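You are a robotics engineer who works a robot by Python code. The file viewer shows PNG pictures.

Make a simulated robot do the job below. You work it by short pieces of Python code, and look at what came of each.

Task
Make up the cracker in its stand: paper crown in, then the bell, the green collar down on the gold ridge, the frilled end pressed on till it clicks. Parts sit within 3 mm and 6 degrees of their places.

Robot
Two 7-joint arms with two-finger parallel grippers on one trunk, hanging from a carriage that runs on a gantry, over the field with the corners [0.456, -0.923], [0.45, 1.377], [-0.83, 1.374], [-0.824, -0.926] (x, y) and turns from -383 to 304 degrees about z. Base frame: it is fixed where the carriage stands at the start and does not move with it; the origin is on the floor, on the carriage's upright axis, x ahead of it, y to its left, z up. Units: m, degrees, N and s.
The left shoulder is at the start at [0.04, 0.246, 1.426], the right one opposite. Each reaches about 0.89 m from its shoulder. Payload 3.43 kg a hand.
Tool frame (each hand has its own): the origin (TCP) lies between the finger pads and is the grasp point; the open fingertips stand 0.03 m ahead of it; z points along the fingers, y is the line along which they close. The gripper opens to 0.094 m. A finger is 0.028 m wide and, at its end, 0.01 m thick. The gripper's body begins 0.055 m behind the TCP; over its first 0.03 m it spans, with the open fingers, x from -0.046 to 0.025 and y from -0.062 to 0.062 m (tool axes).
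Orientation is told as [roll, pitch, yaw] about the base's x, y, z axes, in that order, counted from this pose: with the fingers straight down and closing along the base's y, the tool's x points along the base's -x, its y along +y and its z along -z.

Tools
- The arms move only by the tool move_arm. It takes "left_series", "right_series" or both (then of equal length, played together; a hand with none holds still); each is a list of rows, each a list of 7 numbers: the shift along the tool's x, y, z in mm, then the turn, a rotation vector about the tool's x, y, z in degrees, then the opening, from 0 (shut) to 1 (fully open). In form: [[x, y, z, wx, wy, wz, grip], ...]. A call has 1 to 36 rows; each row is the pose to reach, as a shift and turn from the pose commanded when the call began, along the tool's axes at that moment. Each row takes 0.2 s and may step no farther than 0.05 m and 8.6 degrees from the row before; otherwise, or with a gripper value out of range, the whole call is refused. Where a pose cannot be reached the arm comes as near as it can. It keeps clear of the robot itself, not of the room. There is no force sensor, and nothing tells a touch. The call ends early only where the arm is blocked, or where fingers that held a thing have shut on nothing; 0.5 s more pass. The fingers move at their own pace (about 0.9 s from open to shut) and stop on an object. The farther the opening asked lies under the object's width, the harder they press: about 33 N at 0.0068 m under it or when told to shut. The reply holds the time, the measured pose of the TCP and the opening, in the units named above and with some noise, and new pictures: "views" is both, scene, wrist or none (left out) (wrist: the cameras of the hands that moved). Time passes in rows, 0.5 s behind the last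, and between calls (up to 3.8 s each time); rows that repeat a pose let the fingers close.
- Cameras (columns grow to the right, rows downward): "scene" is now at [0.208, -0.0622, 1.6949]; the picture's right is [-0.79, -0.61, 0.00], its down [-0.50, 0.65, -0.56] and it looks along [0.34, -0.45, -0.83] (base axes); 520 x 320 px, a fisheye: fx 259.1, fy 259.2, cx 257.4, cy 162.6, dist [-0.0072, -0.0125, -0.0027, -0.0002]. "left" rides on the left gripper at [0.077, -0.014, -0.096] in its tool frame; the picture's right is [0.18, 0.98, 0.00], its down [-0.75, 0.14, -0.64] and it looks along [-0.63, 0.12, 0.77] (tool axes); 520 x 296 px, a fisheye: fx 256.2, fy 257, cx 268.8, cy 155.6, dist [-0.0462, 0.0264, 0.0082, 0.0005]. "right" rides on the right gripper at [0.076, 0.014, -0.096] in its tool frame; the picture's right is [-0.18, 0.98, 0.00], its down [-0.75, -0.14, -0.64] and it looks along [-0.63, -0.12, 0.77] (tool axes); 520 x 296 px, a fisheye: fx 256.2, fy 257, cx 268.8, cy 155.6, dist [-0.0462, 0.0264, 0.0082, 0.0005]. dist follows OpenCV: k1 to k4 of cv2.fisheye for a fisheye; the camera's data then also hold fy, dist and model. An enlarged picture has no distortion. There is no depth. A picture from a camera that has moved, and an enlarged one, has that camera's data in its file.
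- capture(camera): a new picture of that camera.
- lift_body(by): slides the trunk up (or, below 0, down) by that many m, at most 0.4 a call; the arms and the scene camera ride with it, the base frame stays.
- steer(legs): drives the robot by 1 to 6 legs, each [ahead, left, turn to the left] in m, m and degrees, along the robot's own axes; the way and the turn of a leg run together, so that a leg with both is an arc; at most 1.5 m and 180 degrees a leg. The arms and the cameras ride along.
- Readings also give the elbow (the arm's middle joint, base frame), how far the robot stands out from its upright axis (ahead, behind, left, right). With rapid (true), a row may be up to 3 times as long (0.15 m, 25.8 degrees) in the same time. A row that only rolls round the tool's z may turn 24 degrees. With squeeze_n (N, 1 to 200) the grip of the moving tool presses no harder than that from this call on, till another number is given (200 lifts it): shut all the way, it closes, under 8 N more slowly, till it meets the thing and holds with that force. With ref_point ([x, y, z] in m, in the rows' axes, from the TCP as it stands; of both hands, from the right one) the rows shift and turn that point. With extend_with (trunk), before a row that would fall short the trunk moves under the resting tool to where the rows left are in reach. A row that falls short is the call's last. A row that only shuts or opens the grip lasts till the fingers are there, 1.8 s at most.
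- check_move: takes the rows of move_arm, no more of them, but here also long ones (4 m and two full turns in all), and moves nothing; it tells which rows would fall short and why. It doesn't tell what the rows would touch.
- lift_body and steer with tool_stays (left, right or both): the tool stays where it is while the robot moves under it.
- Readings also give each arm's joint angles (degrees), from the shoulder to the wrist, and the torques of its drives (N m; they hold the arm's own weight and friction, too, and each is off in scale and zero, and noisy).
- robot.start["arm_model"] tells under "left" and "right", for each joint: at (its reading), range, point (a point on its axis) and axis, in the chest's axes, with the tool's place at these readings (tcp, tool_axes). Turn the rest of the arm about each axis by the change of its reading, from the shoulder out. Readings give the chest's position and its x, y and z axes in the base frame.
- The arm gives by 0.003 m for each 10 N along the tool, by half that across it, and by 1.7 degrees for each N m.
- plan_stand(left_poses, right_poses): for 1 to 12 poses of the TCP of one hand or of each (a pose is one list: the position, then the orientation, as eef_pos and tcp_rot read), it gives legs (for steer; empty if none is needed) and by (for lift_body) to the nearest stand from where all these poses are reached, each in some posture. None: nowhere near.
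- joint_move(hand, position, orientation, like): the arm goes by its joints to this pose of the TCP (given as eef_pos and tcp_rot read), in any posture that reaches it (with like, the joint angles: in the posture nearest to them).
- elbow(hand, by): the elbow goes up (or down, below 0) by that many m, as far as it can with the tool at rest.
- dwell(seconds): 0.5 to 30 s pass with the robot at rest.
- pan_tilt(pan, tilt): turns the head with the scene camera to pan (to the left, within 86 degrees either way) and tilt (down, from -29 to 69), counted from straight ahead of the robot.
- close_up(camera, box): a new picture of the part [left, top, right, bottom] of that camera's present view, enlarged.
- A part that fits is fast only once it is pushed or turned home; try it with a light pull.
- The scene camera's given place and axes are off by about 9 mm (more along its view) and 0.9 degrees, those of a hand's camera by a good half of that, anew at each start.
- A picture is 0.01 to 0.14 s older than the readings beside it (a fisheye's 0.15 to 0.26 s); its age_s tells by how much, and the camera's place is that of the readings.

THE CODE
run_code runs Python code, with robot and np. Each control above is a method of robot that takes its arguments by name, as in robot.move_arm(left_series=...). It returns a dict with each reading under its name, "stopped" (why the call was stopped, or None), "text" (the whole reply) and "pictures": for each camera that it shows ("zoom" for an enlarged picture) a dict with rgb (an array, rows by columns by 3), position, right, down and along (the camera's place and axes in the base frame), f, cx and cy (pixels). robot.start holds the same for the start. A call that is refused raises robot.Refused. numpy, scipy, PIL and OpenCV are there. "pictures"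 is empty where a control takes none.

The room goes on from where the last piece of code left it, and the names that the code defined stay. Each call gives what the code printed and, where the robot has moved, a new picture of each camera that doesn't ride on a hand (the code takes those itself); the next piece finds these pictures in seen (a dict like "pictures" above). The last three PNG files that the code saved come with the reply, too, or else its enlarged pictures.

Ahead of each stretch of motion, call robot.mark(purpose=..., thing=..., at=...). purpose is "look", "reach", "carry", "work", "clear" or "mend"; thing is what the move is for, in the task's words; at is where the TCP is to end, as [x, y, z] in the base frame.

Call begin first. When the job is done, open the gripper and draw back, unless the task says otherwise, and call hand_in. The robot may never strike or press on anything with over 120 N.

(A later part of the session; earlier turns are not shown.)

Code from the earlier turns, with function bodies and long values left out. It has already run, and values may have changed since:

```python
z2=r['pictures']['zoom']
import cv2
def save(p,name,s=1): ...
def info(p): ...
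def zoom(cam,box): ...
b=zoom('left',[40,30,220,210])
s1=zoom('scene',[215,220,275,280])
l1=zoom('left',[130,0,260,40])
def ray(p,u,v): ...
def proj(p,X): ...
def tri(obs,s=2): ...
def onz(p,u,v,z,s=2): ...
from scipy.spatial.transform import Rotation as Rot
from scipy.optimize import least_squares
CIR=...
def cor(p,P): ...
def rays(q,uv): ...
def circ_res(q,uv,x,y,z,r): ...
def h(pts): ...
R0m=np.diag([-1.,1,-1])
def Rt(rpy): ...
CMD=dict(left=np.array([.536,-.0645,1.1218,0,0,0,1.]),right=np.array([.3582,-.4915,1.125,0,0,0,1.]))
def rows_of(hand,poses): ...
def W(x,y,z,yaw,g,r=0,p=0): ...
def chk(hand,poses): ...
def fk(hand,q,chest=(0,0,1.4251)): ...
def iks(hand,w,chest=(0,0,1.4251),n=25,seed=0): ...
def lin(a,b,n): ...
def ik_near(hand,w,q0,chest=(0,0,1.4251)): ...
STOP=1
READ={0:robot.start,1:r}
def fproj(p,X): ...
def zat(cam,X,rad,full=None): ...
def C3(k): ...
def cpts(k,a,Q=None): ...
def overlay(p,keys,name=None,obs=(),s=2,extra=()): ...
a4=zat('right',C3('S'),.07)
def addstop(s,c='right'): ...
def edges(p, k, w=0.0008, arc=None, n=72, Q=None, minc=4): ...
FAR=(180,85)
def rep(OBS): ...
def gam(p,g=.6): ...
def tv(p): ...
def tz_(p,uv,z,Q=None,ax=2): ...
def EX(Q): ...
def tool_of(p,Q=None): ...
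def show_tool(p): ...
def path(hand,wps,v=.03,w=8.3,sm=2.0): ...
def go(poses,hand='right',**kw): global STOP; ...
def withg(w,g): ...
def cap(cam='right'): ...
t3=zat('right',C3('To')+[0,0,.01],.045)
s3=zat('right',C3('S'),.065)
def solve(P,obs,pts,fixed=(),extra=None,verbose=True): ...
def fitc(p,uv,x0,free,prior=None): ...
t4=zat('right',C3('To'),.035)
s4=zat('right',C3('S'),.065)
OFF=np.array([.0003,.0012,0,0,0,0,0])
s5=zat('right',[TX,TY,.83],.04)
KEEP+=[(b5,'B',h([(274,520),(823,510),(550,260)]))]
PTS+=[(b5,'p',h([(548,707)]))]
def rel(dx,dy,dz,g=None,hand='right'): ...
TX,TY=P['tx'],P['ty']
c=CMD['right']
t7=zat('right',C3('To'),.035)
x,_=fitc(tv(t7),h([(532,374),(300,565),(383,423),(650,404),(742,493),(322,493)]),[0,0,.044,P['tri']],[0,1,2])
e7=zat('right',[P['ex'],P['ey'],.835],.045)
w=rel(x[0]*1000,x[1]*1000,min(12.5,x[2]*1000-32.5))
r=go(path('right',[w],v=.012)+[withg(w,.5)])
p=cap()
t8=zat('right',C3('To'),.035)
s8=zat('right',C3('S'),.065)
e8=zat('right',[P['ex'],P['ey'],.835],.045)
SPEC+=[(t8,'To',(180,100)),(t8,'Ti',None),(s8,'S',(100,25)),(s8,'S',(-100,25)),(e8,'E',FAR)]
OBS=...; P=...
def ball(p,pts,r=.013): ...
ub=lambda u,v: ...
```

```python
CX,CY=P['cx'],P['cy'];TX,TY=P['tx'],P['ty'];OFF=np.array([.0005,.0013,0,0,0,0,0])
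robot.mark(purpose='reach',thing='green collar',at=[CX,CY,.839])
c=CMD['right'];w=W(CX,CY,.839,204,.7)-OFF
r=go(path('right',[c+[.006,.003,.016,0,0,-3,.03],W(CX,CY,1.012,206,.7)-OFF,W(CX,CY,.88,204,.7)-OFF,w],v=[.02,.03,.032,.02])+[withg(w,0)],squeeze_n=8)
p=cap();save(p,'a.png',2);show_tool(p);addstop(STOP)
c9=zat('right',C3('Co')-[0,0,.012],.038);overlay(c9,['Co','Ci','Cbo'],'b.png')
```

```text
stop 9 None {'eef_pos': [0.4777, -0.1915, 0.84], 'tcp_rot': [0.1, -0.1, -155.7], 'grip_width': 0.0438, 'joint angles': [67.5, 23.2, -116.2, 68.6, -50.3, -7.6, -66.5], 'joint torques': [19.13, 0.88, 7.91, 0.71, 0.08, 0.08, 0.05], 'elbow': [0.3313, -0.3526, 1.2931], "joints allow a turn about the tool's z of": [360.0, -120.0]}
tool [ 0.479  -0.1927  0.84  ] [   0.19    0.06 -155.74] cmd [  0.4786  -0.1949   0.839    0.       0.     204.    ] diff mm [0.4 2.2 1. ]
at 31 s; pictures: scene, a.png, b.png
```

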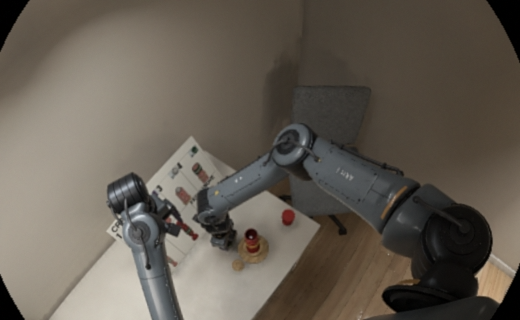

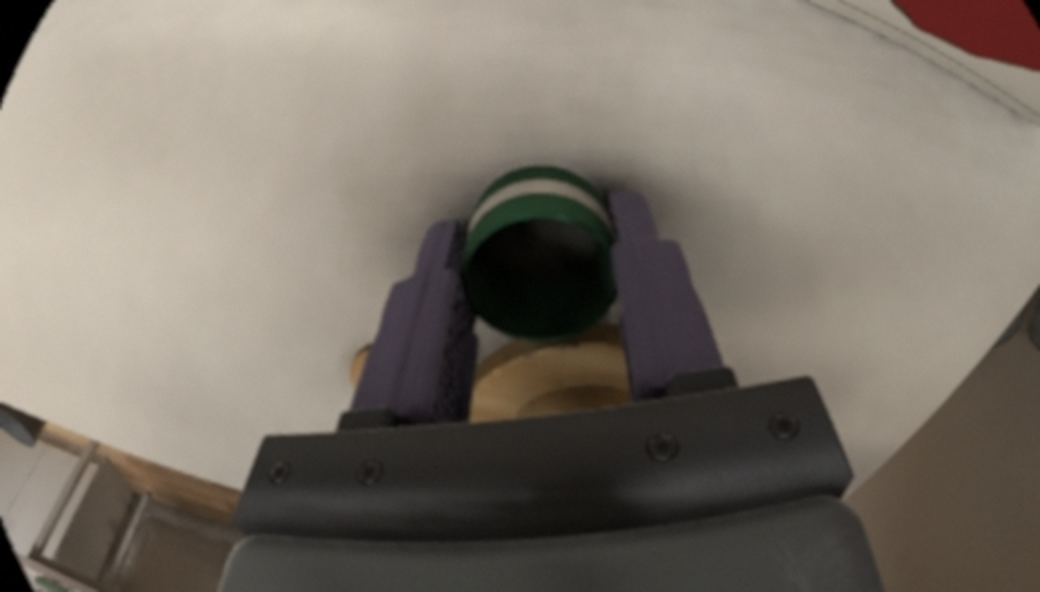

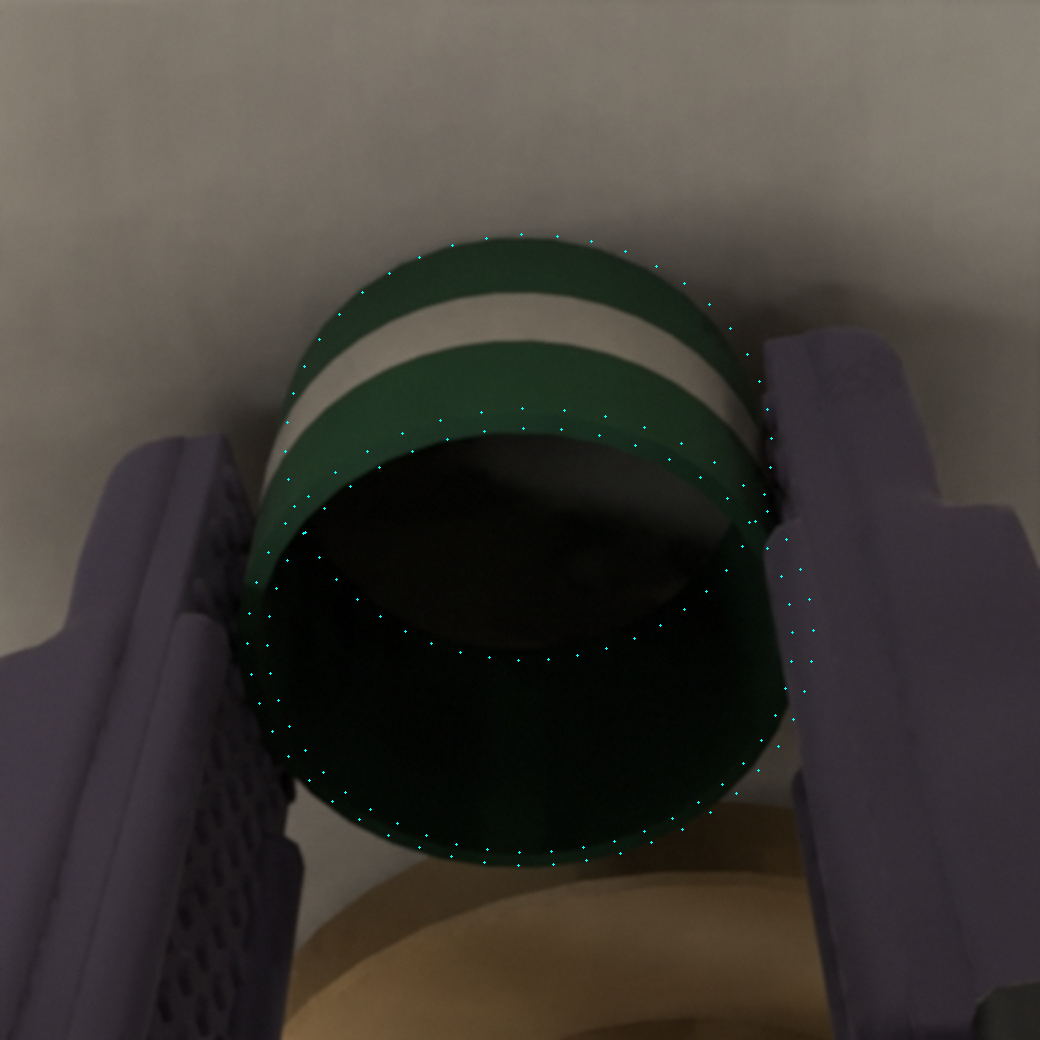

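```python
robot.mark(purpose='carry',thing='green collar',at=[TX,TY,.9425])
c=CMD['right'];OFF=np.array([.0006,.001,0,0,0,0,0])
r=go(path('right',[W(c[0],c[1],.95,204,0),W(c[0]-.012,c[1]-.005,1.028,194,0),W(TX,TY,1.028,180,0)-OFF,W(TX,TY,1.012,180,0)-OFF],v=[.03,.03,.026,.012]))
p=cap();save(p,'b.png',2);show_tool(p);addstop(STOP)
t10=zat('right',C3('To')+[0,0,.01],.04);overlay(t10,['To','Ti'],'a.png')
u10=zat('scene',C3('To'),.04);overlay(u10,['To','Ti'],'c.png')
```

```text
stop 10 None {'eef_pos': [0.3891, -0.2329, 1.0114], 'tcp_rot': [0.2, -0.2, -180.0], 'grip_width': 0.0438, 'joint angles': [82.9, 47.5, -109.6, 113.6, -69.1, -14.0, -25.7], 'joint torques': [15.71, 0.51, 9.78, 2.53, 0.04, 0.03, 0.06], 'elbow': [0.2865, -0.4735, 1.3832], "joints allow a turn about the tool's z of": [200.0, -150.0]}
tool [ 0.3886 -0.2346  1.0117] [   0.25   -0.21 -179.9 ] cmd [  0.3892  -0.2349   1.012    0.       0.     180.    ] diff mm [-0.5  0.3 -0.3]
at 34 s; pictures: scene, b.png, a.png, c.png
```

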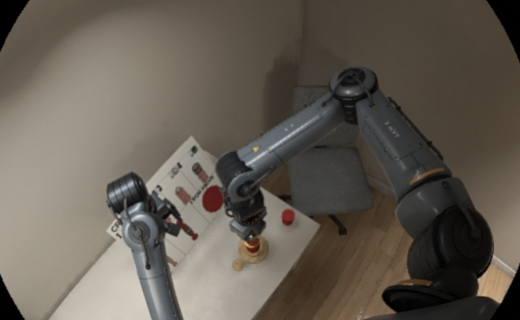

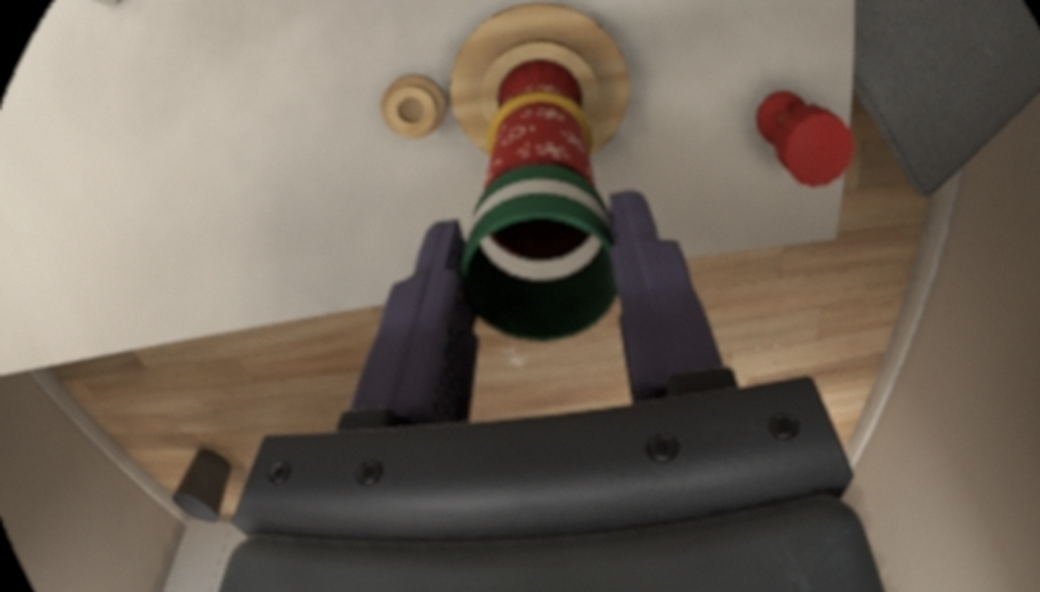

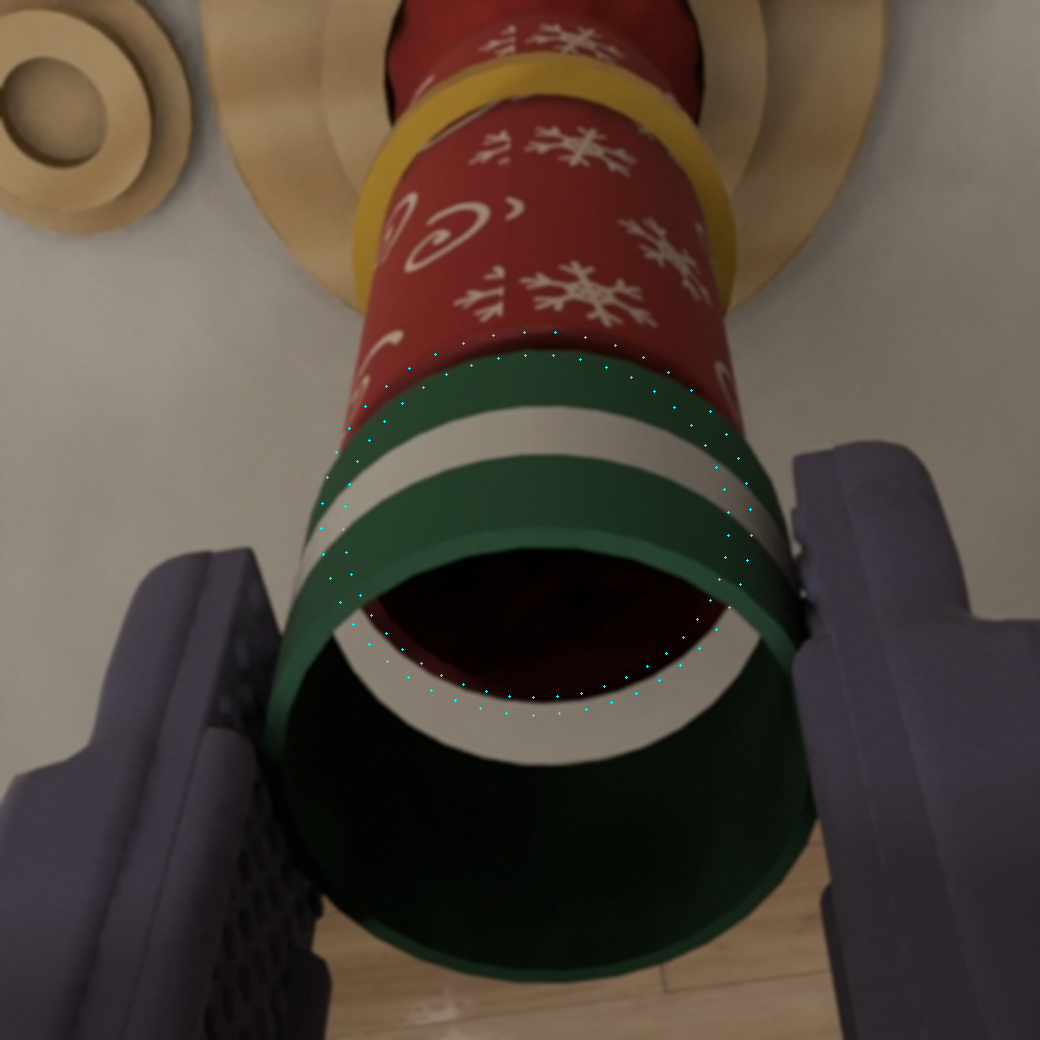

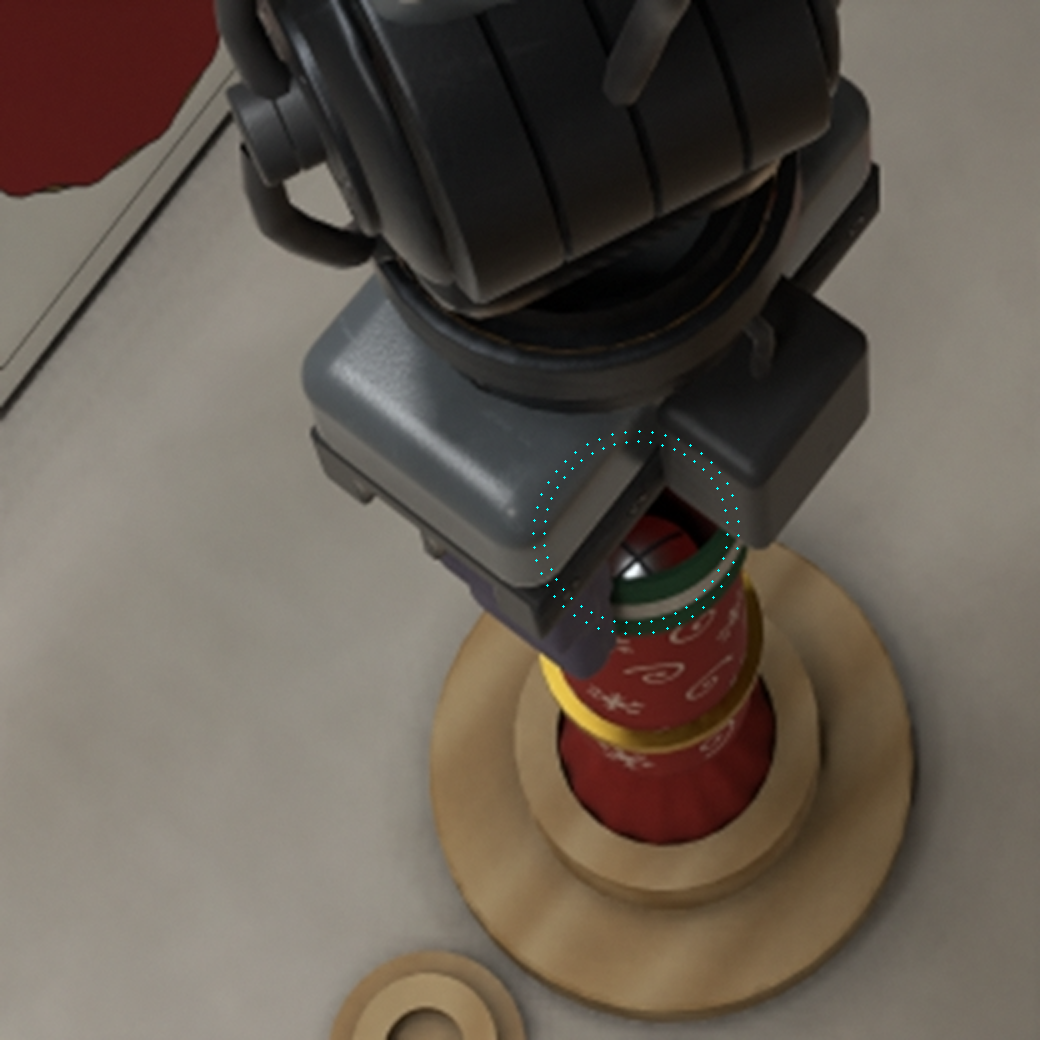

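```python
s10=zat('right',C3('S'),.065);e10=zat('right',[P['ex'],P['ey'],.835],.045);b10=zat('right',C3('B'),.035)
x,_=fitc(s3,h([(540,381),(351,565),(728,570),(400,450),(680,450)]),[P['sx'],P['sy'],.828,.025],[2,3]);print('ring inner',x,_)
P['s2z'],P['s2r']=x[2],x[3]
x,_=fitc(t4,h([(308,215),(773,215)]),[P['tx'],P['ty'],.9016,.024],[3]);print(x);P['gr']=x[3]
M10=[(t10,'To',h([(545,702),(365,612),(725,610),(450,682),(640,682)]))]
P=solve(P,OBS+KEEP+M10,PTS,extra=EX,verbose=False)
SPEC+=[(t10,'To',(180,52)),(s10,'S',(100,25)),(s10,'S',(-100,25)),(e10,'E',FAR),(b10,'B',(180,100))]
for p in (a4,t3,t4,t8,t10): SPEC+=[(p,'Gi',(0,60)),(p,'G',(105,12)),(p,'G',(-105,12))]
for p in (a4,s3,s4,s5,s8,s10,s1): SPEC+=[(p,'S2',(0,75))]
for it in range(2):
    OBS=[edges(p,k,arc=a,n=48,w=.0009 if k[0] in 'TC' else .0015) for p,k,a in SPEC]
    P=solve(P,OBS+KEEP,PTS,extra=EX,verbose=it==1)
rep([o for o in OBS if o[0]['stop']==10])
t,R=tool_of(t10);show_tool(t10);print('tube in tool',R.T@(C3('To')-t))
def held(p,spec,x0,free=(0,1,2,3,4),w=.0009,name=None):
    # part frame: z up, origin at the part's bottom; x=(x,y,z in tool, tilt about tool x, tilt about tool y)
    q0=cor(tv(p),P);x=np.array(x0,float);free=list(free)
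    def cam(x):
        Rp=Rot.from_rotvec([x[3],x[4],0]).as_matrix()@np.diag([1.,-1,-1])
        d=dict(p);d.update(position=Rp.T@(q0['position']-x[:3]),**{k:Rp.T@q0[k] for k in('right','down','along')});d['cam']='none';return d
    Z={f'none{k}':0 for k in range(6)};CIR['H']=('hx','hy','hz','hr')
    for it in range(3):
        c=cam(x);ob=[edges(c,'H',w=w,arc=a,Q=dict(Z,hx=0,hy=0,hz=z,hr=r),minc=1.5)[2] for z,r,a in spec]
        def f(v):
            y=x.copy();y[free]=v;c=cam(y);return np.concatenate([circ_res(c,uv,0,0,z,r) for uv,(z,r,a) in zip(ob,spec) if len(uv)])/.0005
        s=least_squares(f,x[free],x_scale=.001,loss='soft_l1');x[free]=s.x
    if name:
        im=cv2.resize(gam(p,.7),None,fx=2,fy=2,interpolation=cv2.INTER_CUBIC)
        for z,r,a in spec:
            for u,v in proj(cam(x),cpts('H',np.linspace(0,6.283,60),dict(hx=0,hy=0,hz=z,hr=r))): cv2.circle(im,(int(round(2*u+.5)),int(round(2*v+.5))),1,(0,255,255),-1)
        for u,v in np.vstack(ob): cv2.circle(im,(int(round(2*u+.5)),int(round(2*v+.5))),1,(255,255,0),-1)
        save(im,name)
    print('held mm',(x[:3]*1000).round(2),'tilt',np.degrees(x[3:]).round(2),'res',np.median(abs(s.fun)).round(2),[len(o) for o in ob]);return x
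Hc=P['cz']-P['table']
CS=[(Hc,P['cro'],(180,50)),(Hc,P['cro'],(0,60)),(Hc,P['cri'],(0,60)),(0,P['cri'],(180,55)),(0,P['cro'],(0,65))]
xc=held(t10,CS,[0,-.0003,.0403,0,0],name='a.png');held(t10,CS,[0,-.0003,.0403,0,0],free=(0,1,2));held(c9,CS,[0,-.0003,.0403,0,0],free=(0,1,2))
```

```text
ring inner [ 0.3899 -0.2338  0.8284  0.0245] 1.17
[ 0.3898 -0.2339  0.9016  0.0233]
cost 336.5 tx=389.7±0.3 ty=-234.1±0.3 tz=965.6±1.2 tro=20.0±0.1 tri=17.9±0.1 sx=389.7±0.3 sy=-234.1±0.3 sz=810.1±1.3 sr=54.7±0.1 s2z=828.7±1.2 s2r=24.5±0.1 cx=479.1±0.4 cy=-193.6±0.4 cz=828.8±1.2 cro=22.2±0.1 cri=20.6±0.1 kx=393.0±0.3 ky=-317.9±0.3 kz=853.3±1.4 kr=14.9±0.2 ex=352.9±0.4 ey=-391.6±0.4 ez=865.6±1.3 er=23.5±0.3 bx=394.5±0.4 by=-152.1±0.4 bz=802.7±1.3 br=21.9±0.1 px=394.3±0.4 py=-152.1±0.4 pz=829.8±1.2 table=799.0±1.3 right0=0.5±0.3 right1=-1.0±0.7 right2=-9.1±1.0 right3=0.8±1.0 right4=-8.0±1.5 right5=-2.4±1.6 kb=800.0±1.5 fw=13.4±0.2 fy=47.5±0.3 fz=30.1±0.9 wx=24.3±0.8 wz=-63.6±1.2 wa=39.1±0.5 wb=21.4±0.3 gz=900.5±1.2 gr=23.5±0.1
[[-0.3  0.1  0.2 -0.3  0.8 -1.3]
 [ 0.5  0.2  0.6  2.1 -2.1  2.9]
 [-0.  -0.  -0.  -0.  -0.  -0. ]
 [-0.1  0.   0.  -0.  -0.  -0. ]
 [ 1.  -1.4  0.4 -1.6 -0.9  1.9]
 [-0.5 -0.1  0.5 -0.1  1.8 -0.3]
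 [-0.6 -0.2 -0.5  0.3  1.3 -1.9]
 [ 0.3 -0.2  0.6 -1.2  0.2 -0.3]
 [ 0.  -0.   0.   0.  -0.  -0. ]
 [-0.3  1.5 -2.   0.9 -1.2 -0.5]]
r10 To n48 0.13 | r10 S n48 0.39 | r10 S n48 1.21 | r10 E n48 1.02 | r10 B n48 0.14 | r10 Gi n48 0.24 | r10 G n39 1.41 | r10 G n39 0.24 | r10 S2 n48 0.15
tool [ 0.389  -0.2342  1.0141] [   0.19   -0.14 -179.92] cmd [  0.3892  -0.2349   1.012    0.       0.     180.    ] diff mm [-0.2  0.7  2.1]
tube in tool [ 0.0008 -0.0002  0.0485]
held mm [-0.45 -0.15 40.52] tilt [-0.08  0.07] res 0.76 [72, 69, 72, 72, 70]
held mm [-0.53 -0.2  40.6 ] tilt [0. 0.] res 0.67 [72, 69, 71, 72, 70]
held mm [-0.57 -0.13 40.56] tilt [0. 0.] res 0.47 [72, 52, 71, 61, 72]
at 34 s; pictures: a.png
```

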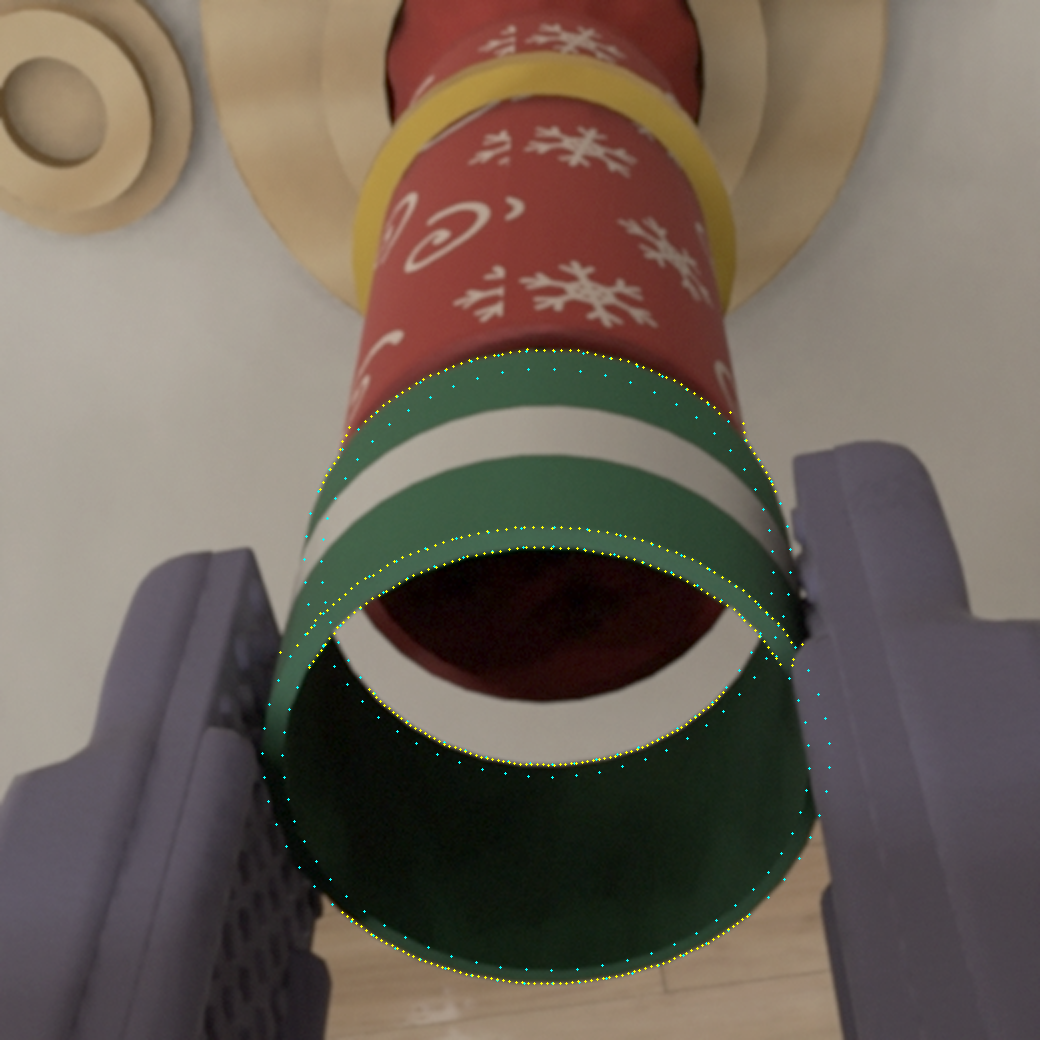

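```python
t10b=zat('right',C3('To')+[0,0,.01],.04);print(info(t10),info(t10b));overlay(t10b,['To','Ti','Gi','S2'],'a.png')
```

```text
{'position': array([ 0.465 , -0.248 ,  1.1075]), 'right': array([-0.1826, -0.9832,  0.005 ]), 'down': array([-0.7517,  0.1428,  0.6439]), 'along': array([-0.6338,  0.1138, -0.7651]), 'f': 894.9, 'cx': 267.1, 'cy': 437.5, 'age_s': 0.217, 'cam': 'right', 'stop': 10} {'position': array([ 0.465 , -0.248 ,  1.1075]), 'right': array([-0.1826, -0.9832,  0.005 ]), 'down': array([-0.7517,  0.1428,  0.6439]), 'along': array([-0.6338,  0.1138, -0.7651]), 'f': 894.9, 'cx': 267.1, 'cy': 437.5, 'age_s': 0.217, 'cam': 'right', 'stop': 10}
at 34 s; pictures: a.png
```

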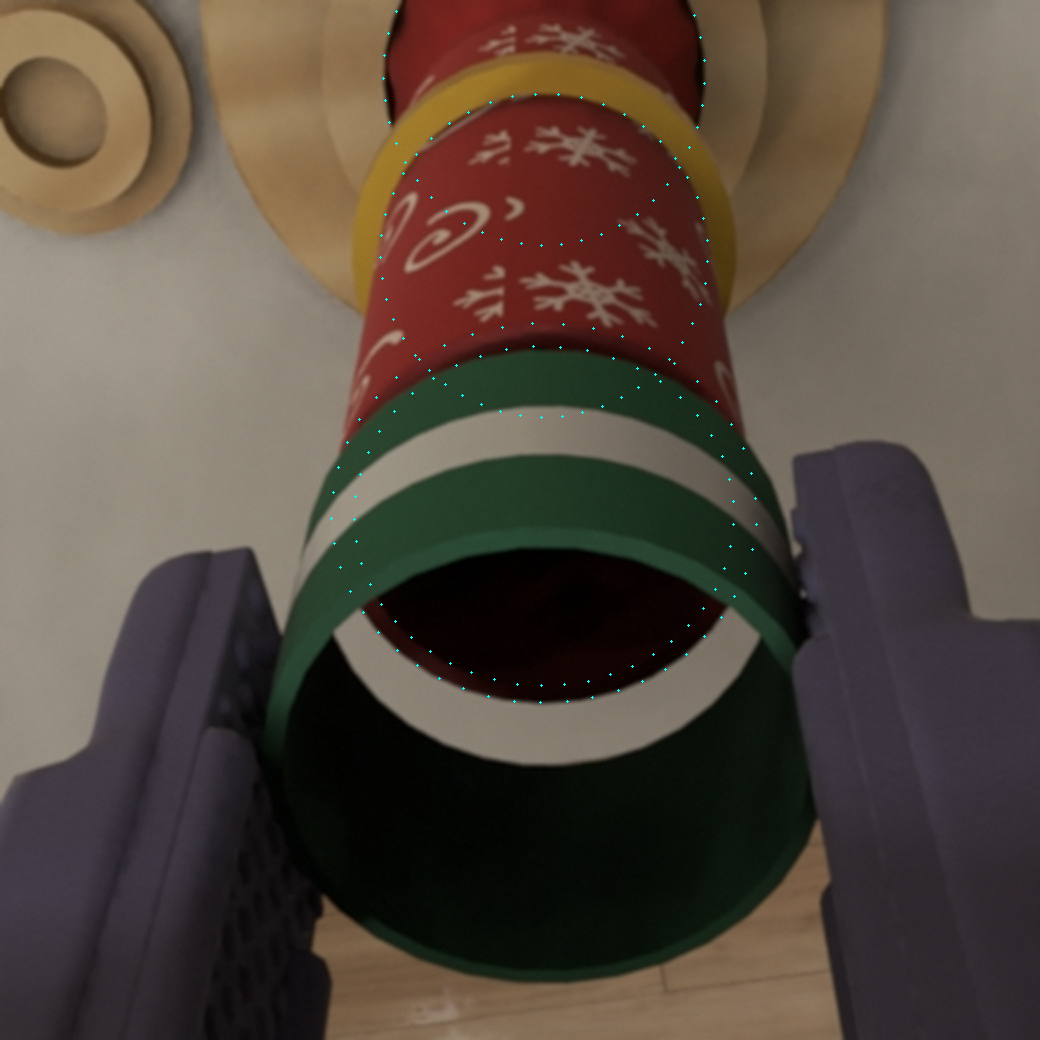

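```python
r=robot.dwell(seconds=.5);STOP+=1;READ[STOP]=r;print(r['t'],r['right_eef_pos'],r['right_tcp_rot'],r['chest position'],READ[10]['t'],READ[10]['chest position'])
t11=zat('right',C3('To')+[0,0,.01],.04);show_tool(t11)
GZ=P['gz']-P['tz']
TS=[(0,P['tro'],(180,52)),(GZ,P['tro'],(0,60))]
print('t4 full');held(t4,[(0,P['tro'],(180,100)),(0,P['tri'],(0,90))],[0,0,.0342,0,0],free=(0,1,2));held(t4,TS,[0,0,.0342,0,0],free=(0,1,2))
print('t8 full');held(t8,[(0,P['tro'],(180,100)),(0,P['tri'],(0,90))],[0,0,.0342,0,0],free=(0,1,2));held(t8,TS,[0,0,.0342,0,0],free=(0,1,2))
print('t10');held(t10,TS,[.0008,0,.0485,0,0],free=(0,1,2))
print('t11');held(t11,TS,[.0008,0,.0475,0,0],free=(0,1,2),w=.0014,name='a.png')
```

```text
34.7 [0.389, -0.2329, 1.0116] [0.2, -0.2, -180.0] [-0.0006, 0.0004, 1.425] 34.2 [-0.0006, 0.0004, 1.425]
tool [ 0.3885 -0.2347  1.0118] [   0.26   -0.21 -179.87] cmd [  0.3892  -0.2349   1.012    0.       0.     180.    ] diff mm [-0.7  0.2 -0.2]
t4 full
held mm [ 0.36  1.1  34.35] tilt [0. 0.] res 0.33 [72, 72]
held mm [ 0.78  1.17 33.82] tilt [0. 0.] res 0.27 [72, 72]
t8 full
held mm [-0.31  0.66 33.42] tilt [0. 0.] res 0.29 [72, 72]
held mm [-0.54  0.67 33.71] tilt [0. 0.] res 0.53 [72, 72]
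t10
held mm [ 0.96 -0.36 48.41] tilt [0. 0.] res 0.32 [72, 72]
t11
held mm [ 0.28 -0.52 45.91] tilt [0. 0.] res 0.4 [72, 72]
at 35 s; pictures: scene, a.png
```

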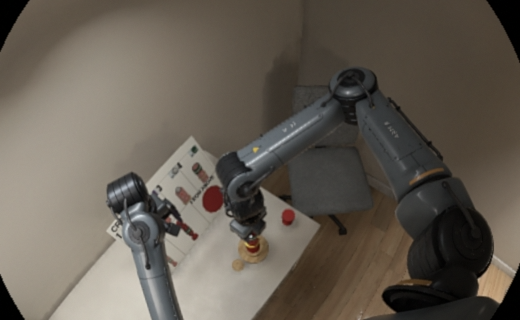

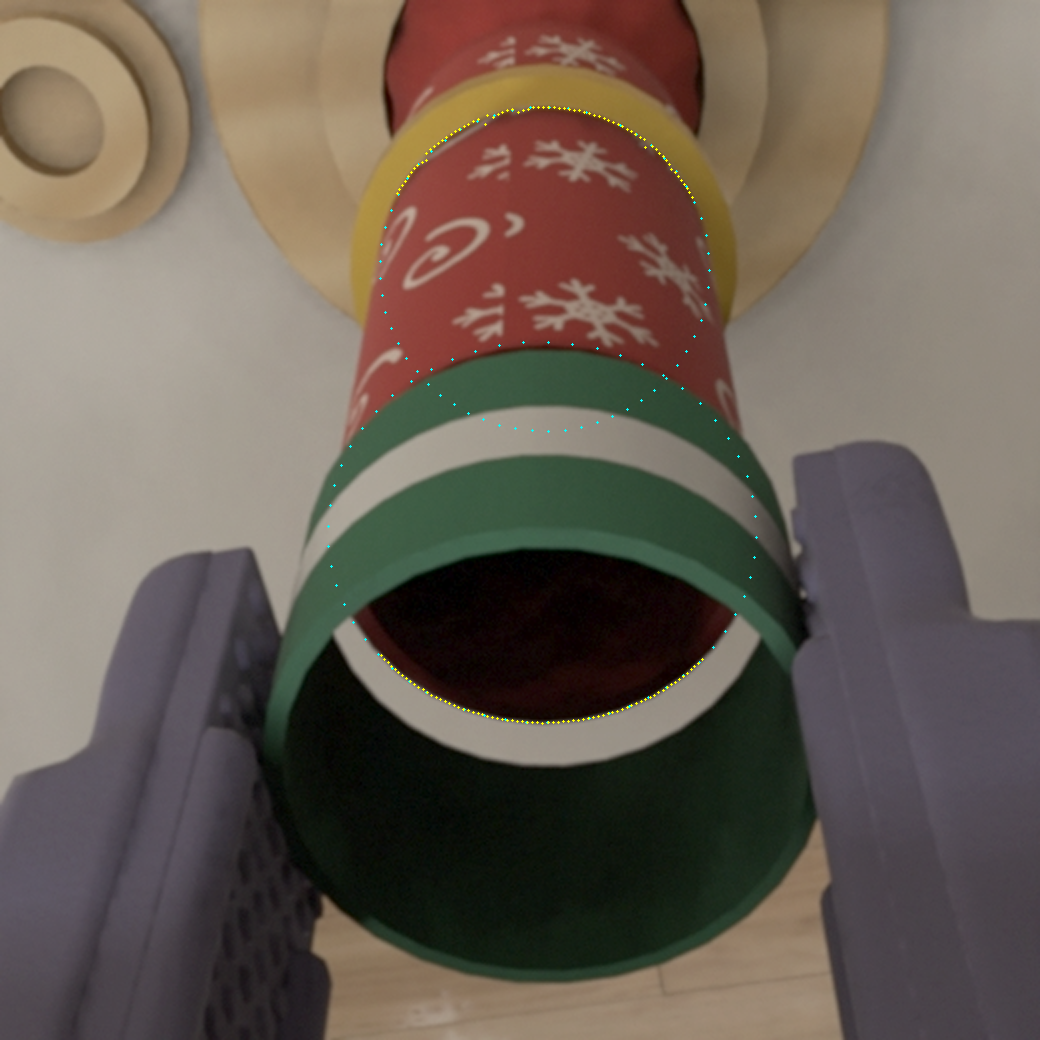

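```python
s11=zat('right',C3('S'),.065);e11=zat('right',[P['ex'],P['ey'],.835],.045);b11=zat('right',C3('B'),.035);addstop(11)
def rebase(stop):
    # pictures taken before settling: take the fitted pose as the given one
    ps={id(p):p for p in [s[0] for s in SPEC+KEEP+PTS] if p['stop']==stop and p['cam']=='right'}
    d=np.array([P[f'v{stop}_right{k}'] for k in range(6)])
    for p in ps.values():
        R=np.stack([p['right'],p['down'],p['along']],1);p['position']=p['position']+R@d[:3]
    for k in range(3): P[f'v{stop}_right{k}']=0.
SPEC=[s for s in SPEC if s[0]['stop']!=10 and s[1]!='G']
for k in [k for k in P if k.startswith(('v10_','v9_'))]: del P[k]
SPEC+=[(t11,'To',(180,60)),(s11,'S',(100,25)),(s11,'S',(-100,25)),(e11,'E',FAR),(b11,'B',(180,100)),(t11,'Gi',(0,60)),(s11,'S2',(0,75))]
for it in range(3):
    rebase(3);rebase(5)
    OBS=[edges(p,k,arc=a,n=48,w=.0009 if k[0] in 'TC' and p is not t11 else .0015) for p,k,a in SPEC]
    P=solve(P,OBS+KEEP,PTS,extra=EX,verbose=it==2)
rep([o for o in OBS if o[0]['cam']=='right'])
for p in (t4,t8,t11):
    t,R=tool_of(p);print('tube in tool',R.T@(C3('To')-t)*1000,Rot.from_matrix(R@R0m).as_euler('xyz',degrees=True).round(2))
Hc=P['cz']-P['table']
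CS=[(Hc,P['cro'],(180,50)),(Hc,P['cro'],(0,60)),(Hc,P['cri'],(0,60)),(0,P['cri'],(180,55)),(0,P['cro'],(0,65))]
xc=held(t11,CS,[0,-.0003,.0403,0,0])
```

```text
cost 197.3 tx=389.5±0.3 ty=-234.2±0.3 tz=965.7±1.2 tro=20.0±0.1 tri=17.9±0.1 sx=389.5±0.3 sy=-234.2±0.3 sz=810.4±1.3 sr=54.6±0.1 s2z=829.0±1.2 s2r=24.5±0.1 cx=478.7±0.4 cy=-193.7±0.4 cz=829.1±1.2 cro=22.2±0.1 cri=20.6±0.1 kx=392.9±0.3 ky=-317.9±0.3 kz=853.5±1.4 kr=14.8±0.2 ex=353.0±0.4 ey=-391.5±0.4 ez=865.9±1.3 er=23.4±0.3 bx=394.2±0.4 by=-152.3±0.4 bz=803.0±1.3 br=21.9±0.1 px=394.0±0.4 py=-152.3±0.4 pz=830.0±1.2 table=799.3±1.3 right0=0.4±0.3 right1=-1.0±0.7 right2=-8.5±1.0 right3=0.9±1.0 right4=-6.9±1.5 right5=-3.5±1.6 kb=800.3±1.5 fw=13.4±0.2 fy=47.4±0.3 fz=30.0±0.9 wx=24.3±0.8 wz=-63.4±1.2 wa=38.9±0.6 wb=21.2±0.3 gz=900.6±1.2 gr=23.5±100.0
[[-0.1  0.1  0.  -0.5  0.8 -1.5]
 [ 0.6  0.2  0.2  2.  -2.1  2.6]
 [-0.1 -0.  -0.   0.  -0.   0. ]
 [ 0.2  0.  -0.1  0.1  0.1  0.1]
 [ 0.   0.  -0.  -1.6 -1.4  2. ]
 [-0.3  0.1  0.2  0.   1.8 -0.5]
 [-0.1  0.1 -0.   0.   1.7 -2.1]
 [ 0.3  0.1  0.4 -1.2  0.1 -0.3]
 [-0.3 -0.6 -0.8  1.2 -1.  -0.4]]
r0 To n48 0.13 | r0 Ti n48 0.24 | r0 Co n46 0.61 | r0 Ci n24 0.88 | r0 Cb n44 0.04 | r0 K n48 0.22 | r0 S n48 0.76 | r0 S n48 0.42 | r1 To n48 0.12 | r1 Ti n48 0.08 | r1 K n45 0.21 | r1 Co n48 0.11 | r1 Ci n48 0.11 | r1 Cb n46 0.11 | r1 Cbo n48 0.11 | r1 S n48 0.96 | r1 S n48 0.41 | r1 Kb n42 0.24 | r0 Kb n45 0.34 | r3 To n40 0.22 | r3 Ti n48 0.20 | r3 S n48 0.61 | r3 S n48 1.11 | r3 E n48 0.98 | r2 E n32 3.57 | r4 To n43 0.23 | r4 Ti n42 0.24 | r4 S n48 0.51 | r4 S n48 1.45 | r4 E n48 0.97 | r4 B n48 0.10 | r4 B n48 0.32 | r5 Co n48 0.11 | r5 Ci n48 0.14 | r5 Cb n48 0.08 | r5 Cbo n48 0.11 | r8 To n48 0.27 | r8 Ti n48 0.22 | r8 S n48 0.45 | r8 S n48 1.07 | r8 E n28 0.70 | r1 Gi n43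 0.16 | r3 Gi n47 0.30 | r4 Gi n48 0.17 | r8 Gi n48 0.50 | r1 S2 n48 0.17 | r3 S2 n48 0.11 | r4 S2 n48 0.16 | r5 S2 n48 0.14 | r8 S2 n48 0.16 | r11 To n48 0.10 | r11 S n48 0.31 | r11 S n48 1.22 | r11 E n48 0.94 | r11 B n48 0.21 | r11 Gi n48 0.22 | r11 S2 n48 0.19
tube in tool [ 0.293   1.0823 34.3218] [  -0.01   -0.17 -179.91]
tube in tool [-0.4434  0.6321 33.5344] [  -0.15    0.11 -134.98]
tube in tool [-0.0551 -0.4321 46.2557] [   0.21   -0.13 -179.89]
held mm [-0.78 -0.2  40.89] tilt [-0.1   0.04] res 0.69 [72, 68, 72, 72, 68]
at 35 s; pictures: 133_zoom.png, 135_zoom.png, 137_zoom.png
```

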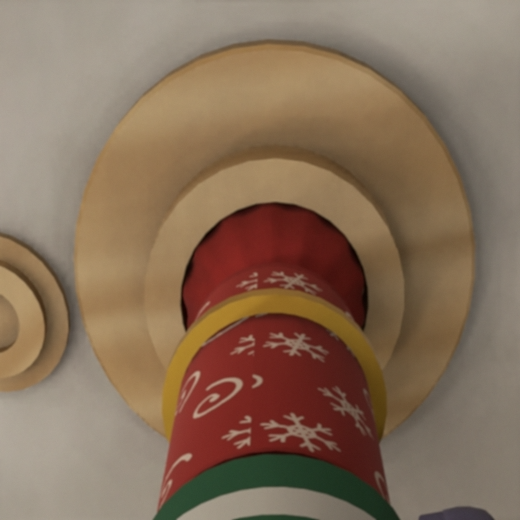

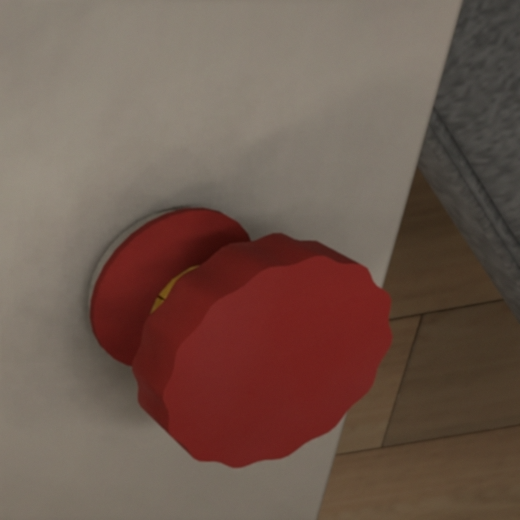

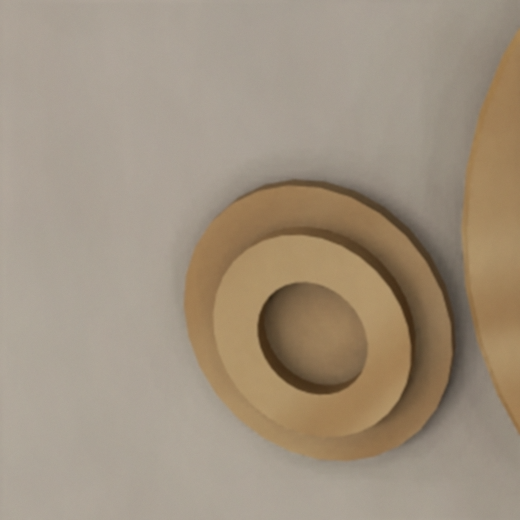

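```python
r=go([rel(.65,-.25,2),rel(.65,-.25,4.2),rel(.65,-.25,6.4),rel(.65,-.25,8.2),rel(.65,-.25,8.4)])
t12=zat('right',C3('To')+[0,0,.01],.04);show_tool(t12);overlay(t12,['To','Gi'],'b.png')
held(t12,CS[:3]+CS[4:],xc,name='a.png')
```

```text
stop 12 None {'eef_pos': [0.3879, -0.232, 1.0035], 'tcp_rot': [0.2, -0.2, -180.0], 'grip_width': 0.0438, 'joint angles': [82.0, 47.0, -109.8, 112.7, -68.4, -14.7, -26.2], 'joint torques': [15.64, 1.47, 9.53, 2.29, 0.15, -0.01, 0.03], 'elbow': [0.2892, -0.475, 1.3776], "joints allow a turn about the tool's z of": [200.0, -150.0]}
tool [ 0.3885 -0.2339  1.0044] [   0.29   -0.15 -179.87] cmd [  0.3898  -0.2347   1.0036   0.       0.     180.    ] diff mm [-1.3  0.7  0.8]
held mm [-0.59 -0.15 40.82] tilt [-0.2   0.41] res 0.68 [72, 68, 72, 67]
at 36 s; pictures: scene, b.png, a.png
```

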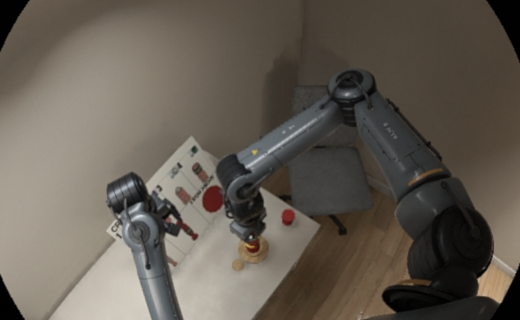

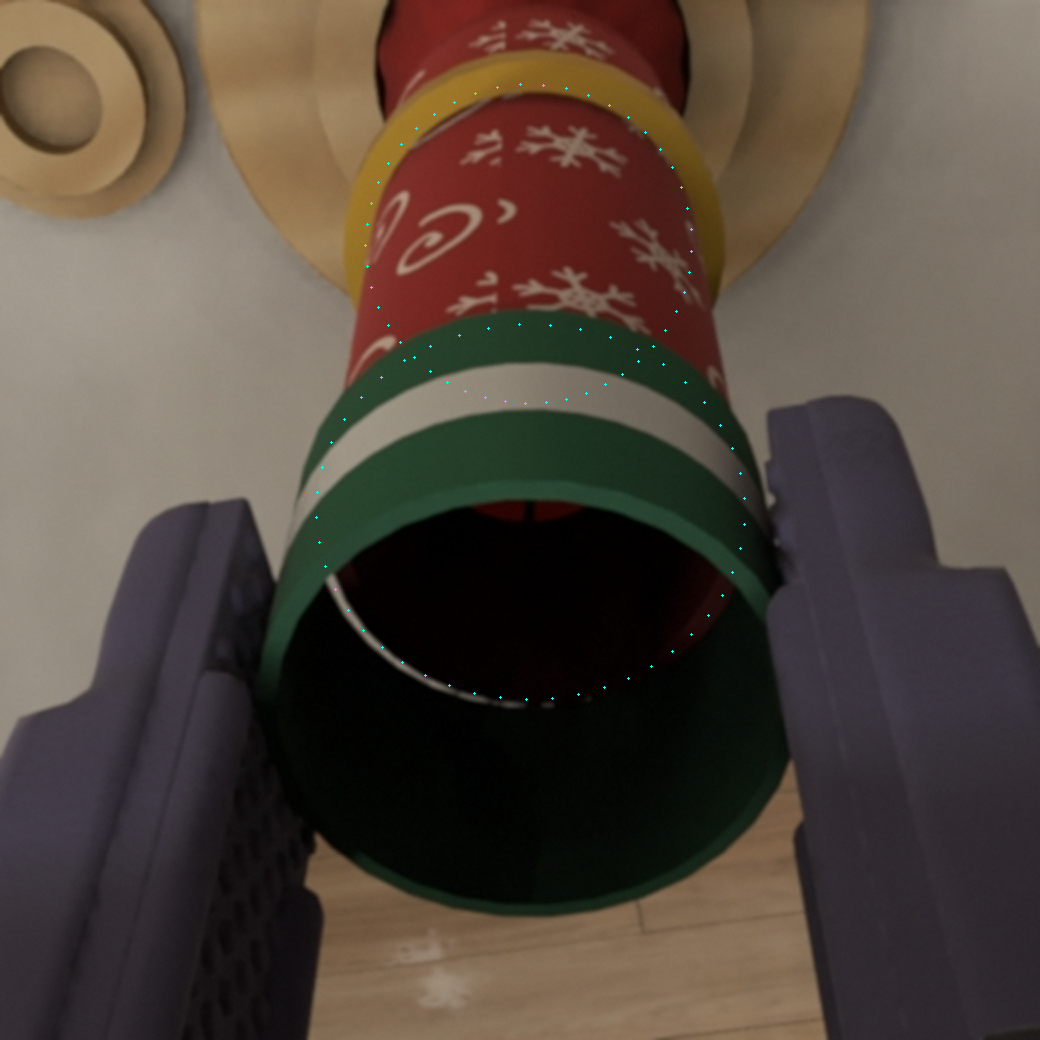

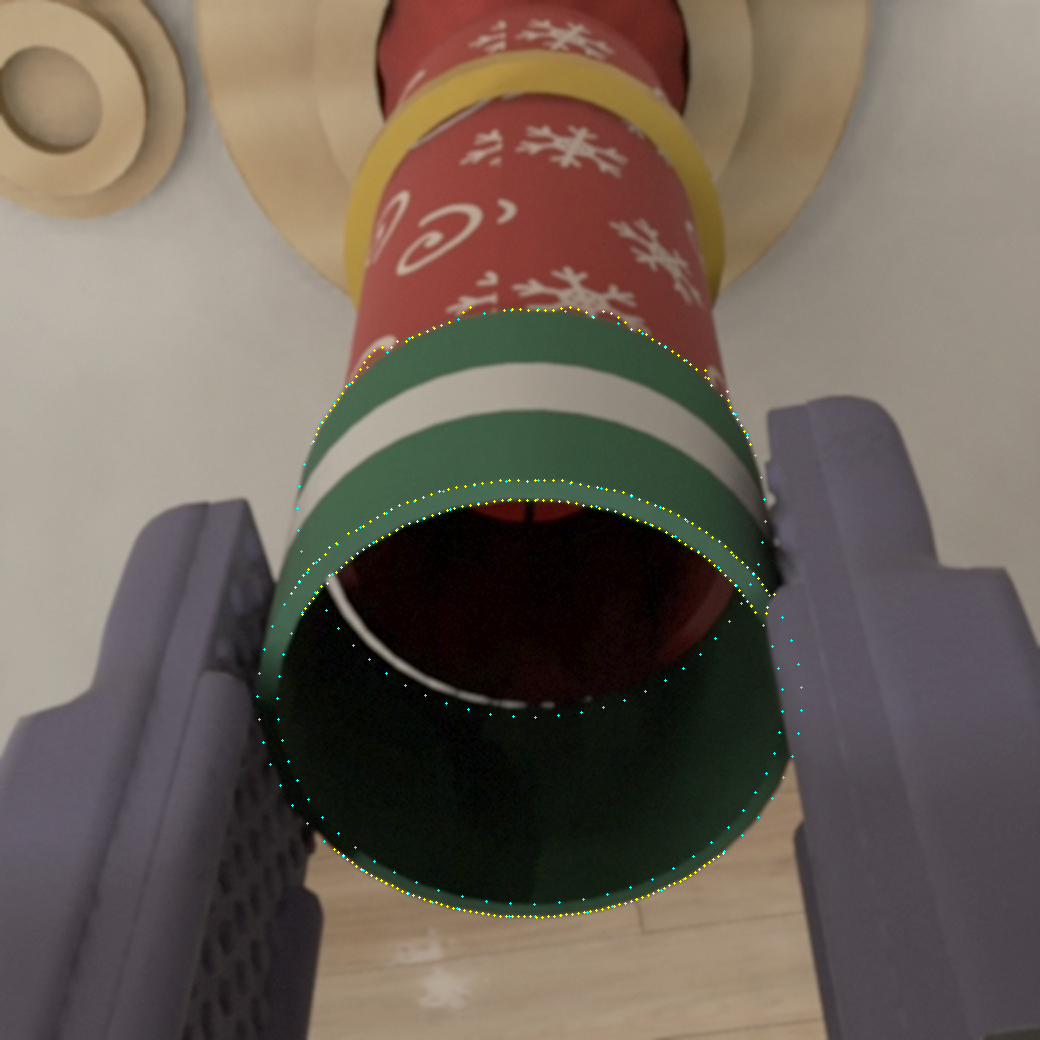

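```python
def resect(spec,stop,its=3):
    addstop(stop);global P
    names=[f'v{stop}_right{k}' for k in range(6)]
    for it in range(its):
        ob=[edges(p,k,arc=a,n=48,w=w) for p,k,a,w in spec]
        def f(x):
            Q=dict(P);Q.update(zip(names,x))
            return np.concatenate([circ_res(cor(p,Q),uv,*[Q[m] for m in CIR[k]])/.0005/(5 if k=='E' else 3 if k=='S' else 1) for p,k,uv in ob if len(uv)]+[x/np.array([.003]*3+[.002]*3)])
        s=least_squares(f,[P[k] for k in names],x_scale=.001,loss='soft_l1');P.update(zip(names,s.x))
    rep(ob);t,R=tool_of(spec[0][0]);x=R.T@(C3('To')-t)*1000
    print('tube in tool',x.round(2),'tool',t,Rot.from_matrix(R@R0m).as_euler('xyz',degrees=True).round(2));return x
s12=zat('right',C3('S'),.065);e12=zat('right',[P['ex'],P['ey'],.835],.045);b12=zat('right',C3('B'),.035)
def sp(t,s,e,b): return [(s,'S',(100,25),.002),(s,'S',(-100,25),.002),(e,'E',FAR,.002),(b,'B',(180,100),.002),(t,'Gi',(0,60),.0017),(s,'S2',(0,75),.002)]
resect(sp(t11,s11,e11,b11),11);resect(sp(t12,s12,e12,b12),12)
z=zat('right',C3('To')+[-.008,0,.003],.022);save(gam(z,.5),'a.png',2)
for k in (10,11,12): print(READ[k]['right_joint torques'],READ[k]['chest position'])
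```

```text
r11 S n47 0.47 | r11 S n48 1.31 | r11 E n48 0.97 | r11 B n48 0.10 | r11 Gi n48 0.24 | r11 S2 n48 0.13
tube in tool [-0.1  -0.47 46.27] tool [ 0.3897 -0.2345  1.012 ] [   0.18   -0.15 -179.93]
r12 S n48 0.48 | r12 S n48 1.23 | r12 E n48 0.94 | r12 B n48 0.11 | r12 Gi n48 0.16 | r12 S2 n48 0.12
tube in tool [-0.03  0.38 39.28] tool [ 0.3896 -0.2337  1.005 ] [   0.18   -0.18 -179.98]
[15.71, 0.51, 9.78, 2.53, 0.04, 0.03, 0.06] [-0.0006, 0.0004, 1.425]
[15.81, 0.85, 9.76, 2.45, 0.02, 0.03, 0.07] [-0.0006, 0.0004, 1.425]
[15.64, 1.47, 9.53, 2.29, 0.15, -0.01, 0.03] [-0.0006, 0.0004, 1.425]
at 36 s; pictures: a.png
```

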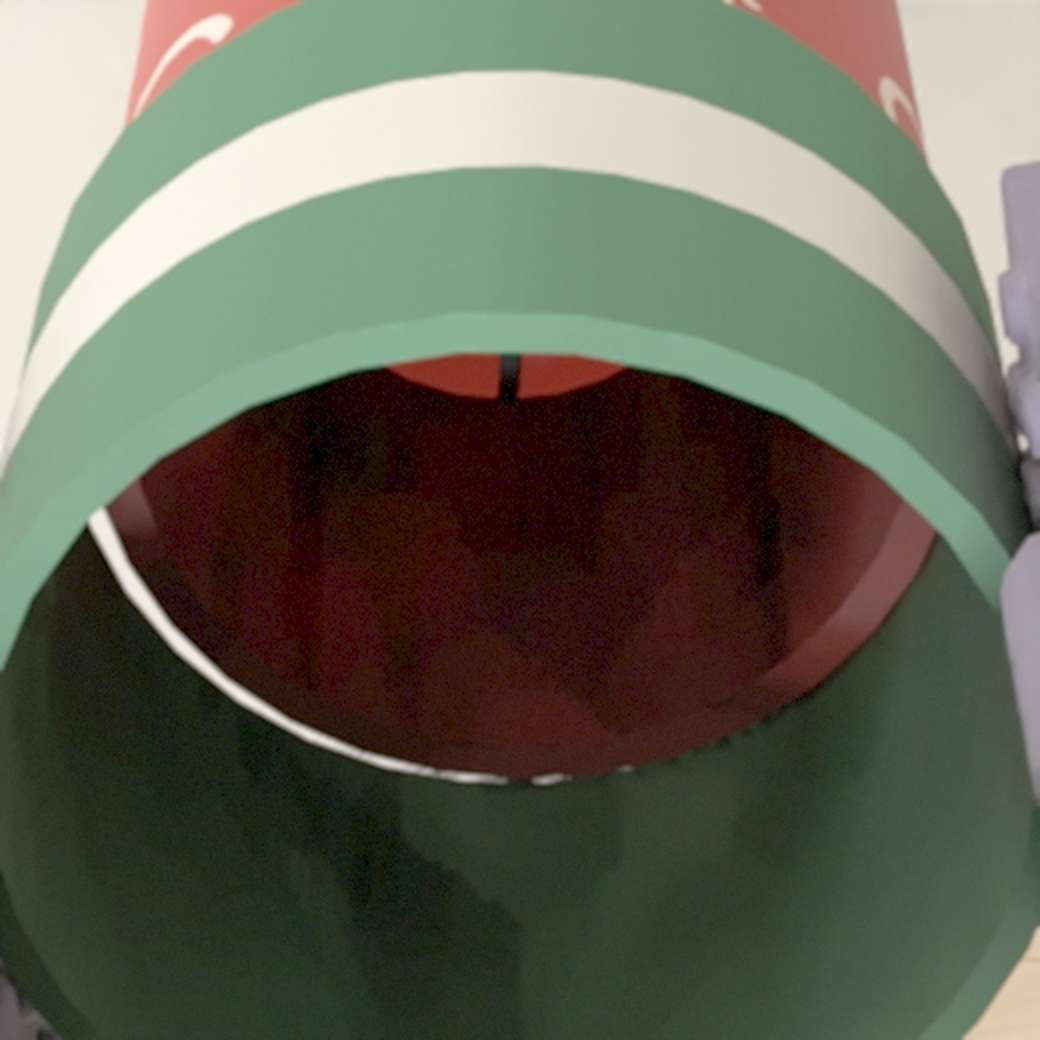

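```python
zs=[2,6,13,22,32,42,50,56,60,62,62.3]
r=go([rel(.6*min(1,z/4),.5*min(1,z/4),z) for z in zs])
t13=zat('right',C3('To')+[0,0,-.03],.05);show_tool(t13);overlay(t13,['To','Ti','Gi'],'b.png')
held(t13,[CS[1],CS[2],CS[4]],xc,free=(0,1,2))
```

```text
stop 13 None {'eef_pos': [0.389, -0.2331, 0.9414], 'tcp_rot': [-0.1, 0.1, -179.9], 'grip_width': 0.0438, 'joint angles': [74.9, 44.5, -111.8, 105.0, -60.7, -18.4, -32.4], 'joint torques': [15.11, 1.27, 8.49, 2.09, 0.19, -0.06, 0.1], 'elbow': [0.2911, -0.4629, 1.3468], "joints allow a turn about the tool's z of": [210.0, -150.0]}
tool [ 0.3913 -0.2332  0.9421] [  -0.18    0.13 -179.84] cmd [  0.3904  -0.2352   0.9413   0.       0.     180.    ] diff mm [0.9 2.  0.8]
held mm [ 0.08 -0.1  39.13] tilt [-0.1   0.04] res 0.93 [49, 61, 67]
at 38 s; pictures: scene, b.png
```

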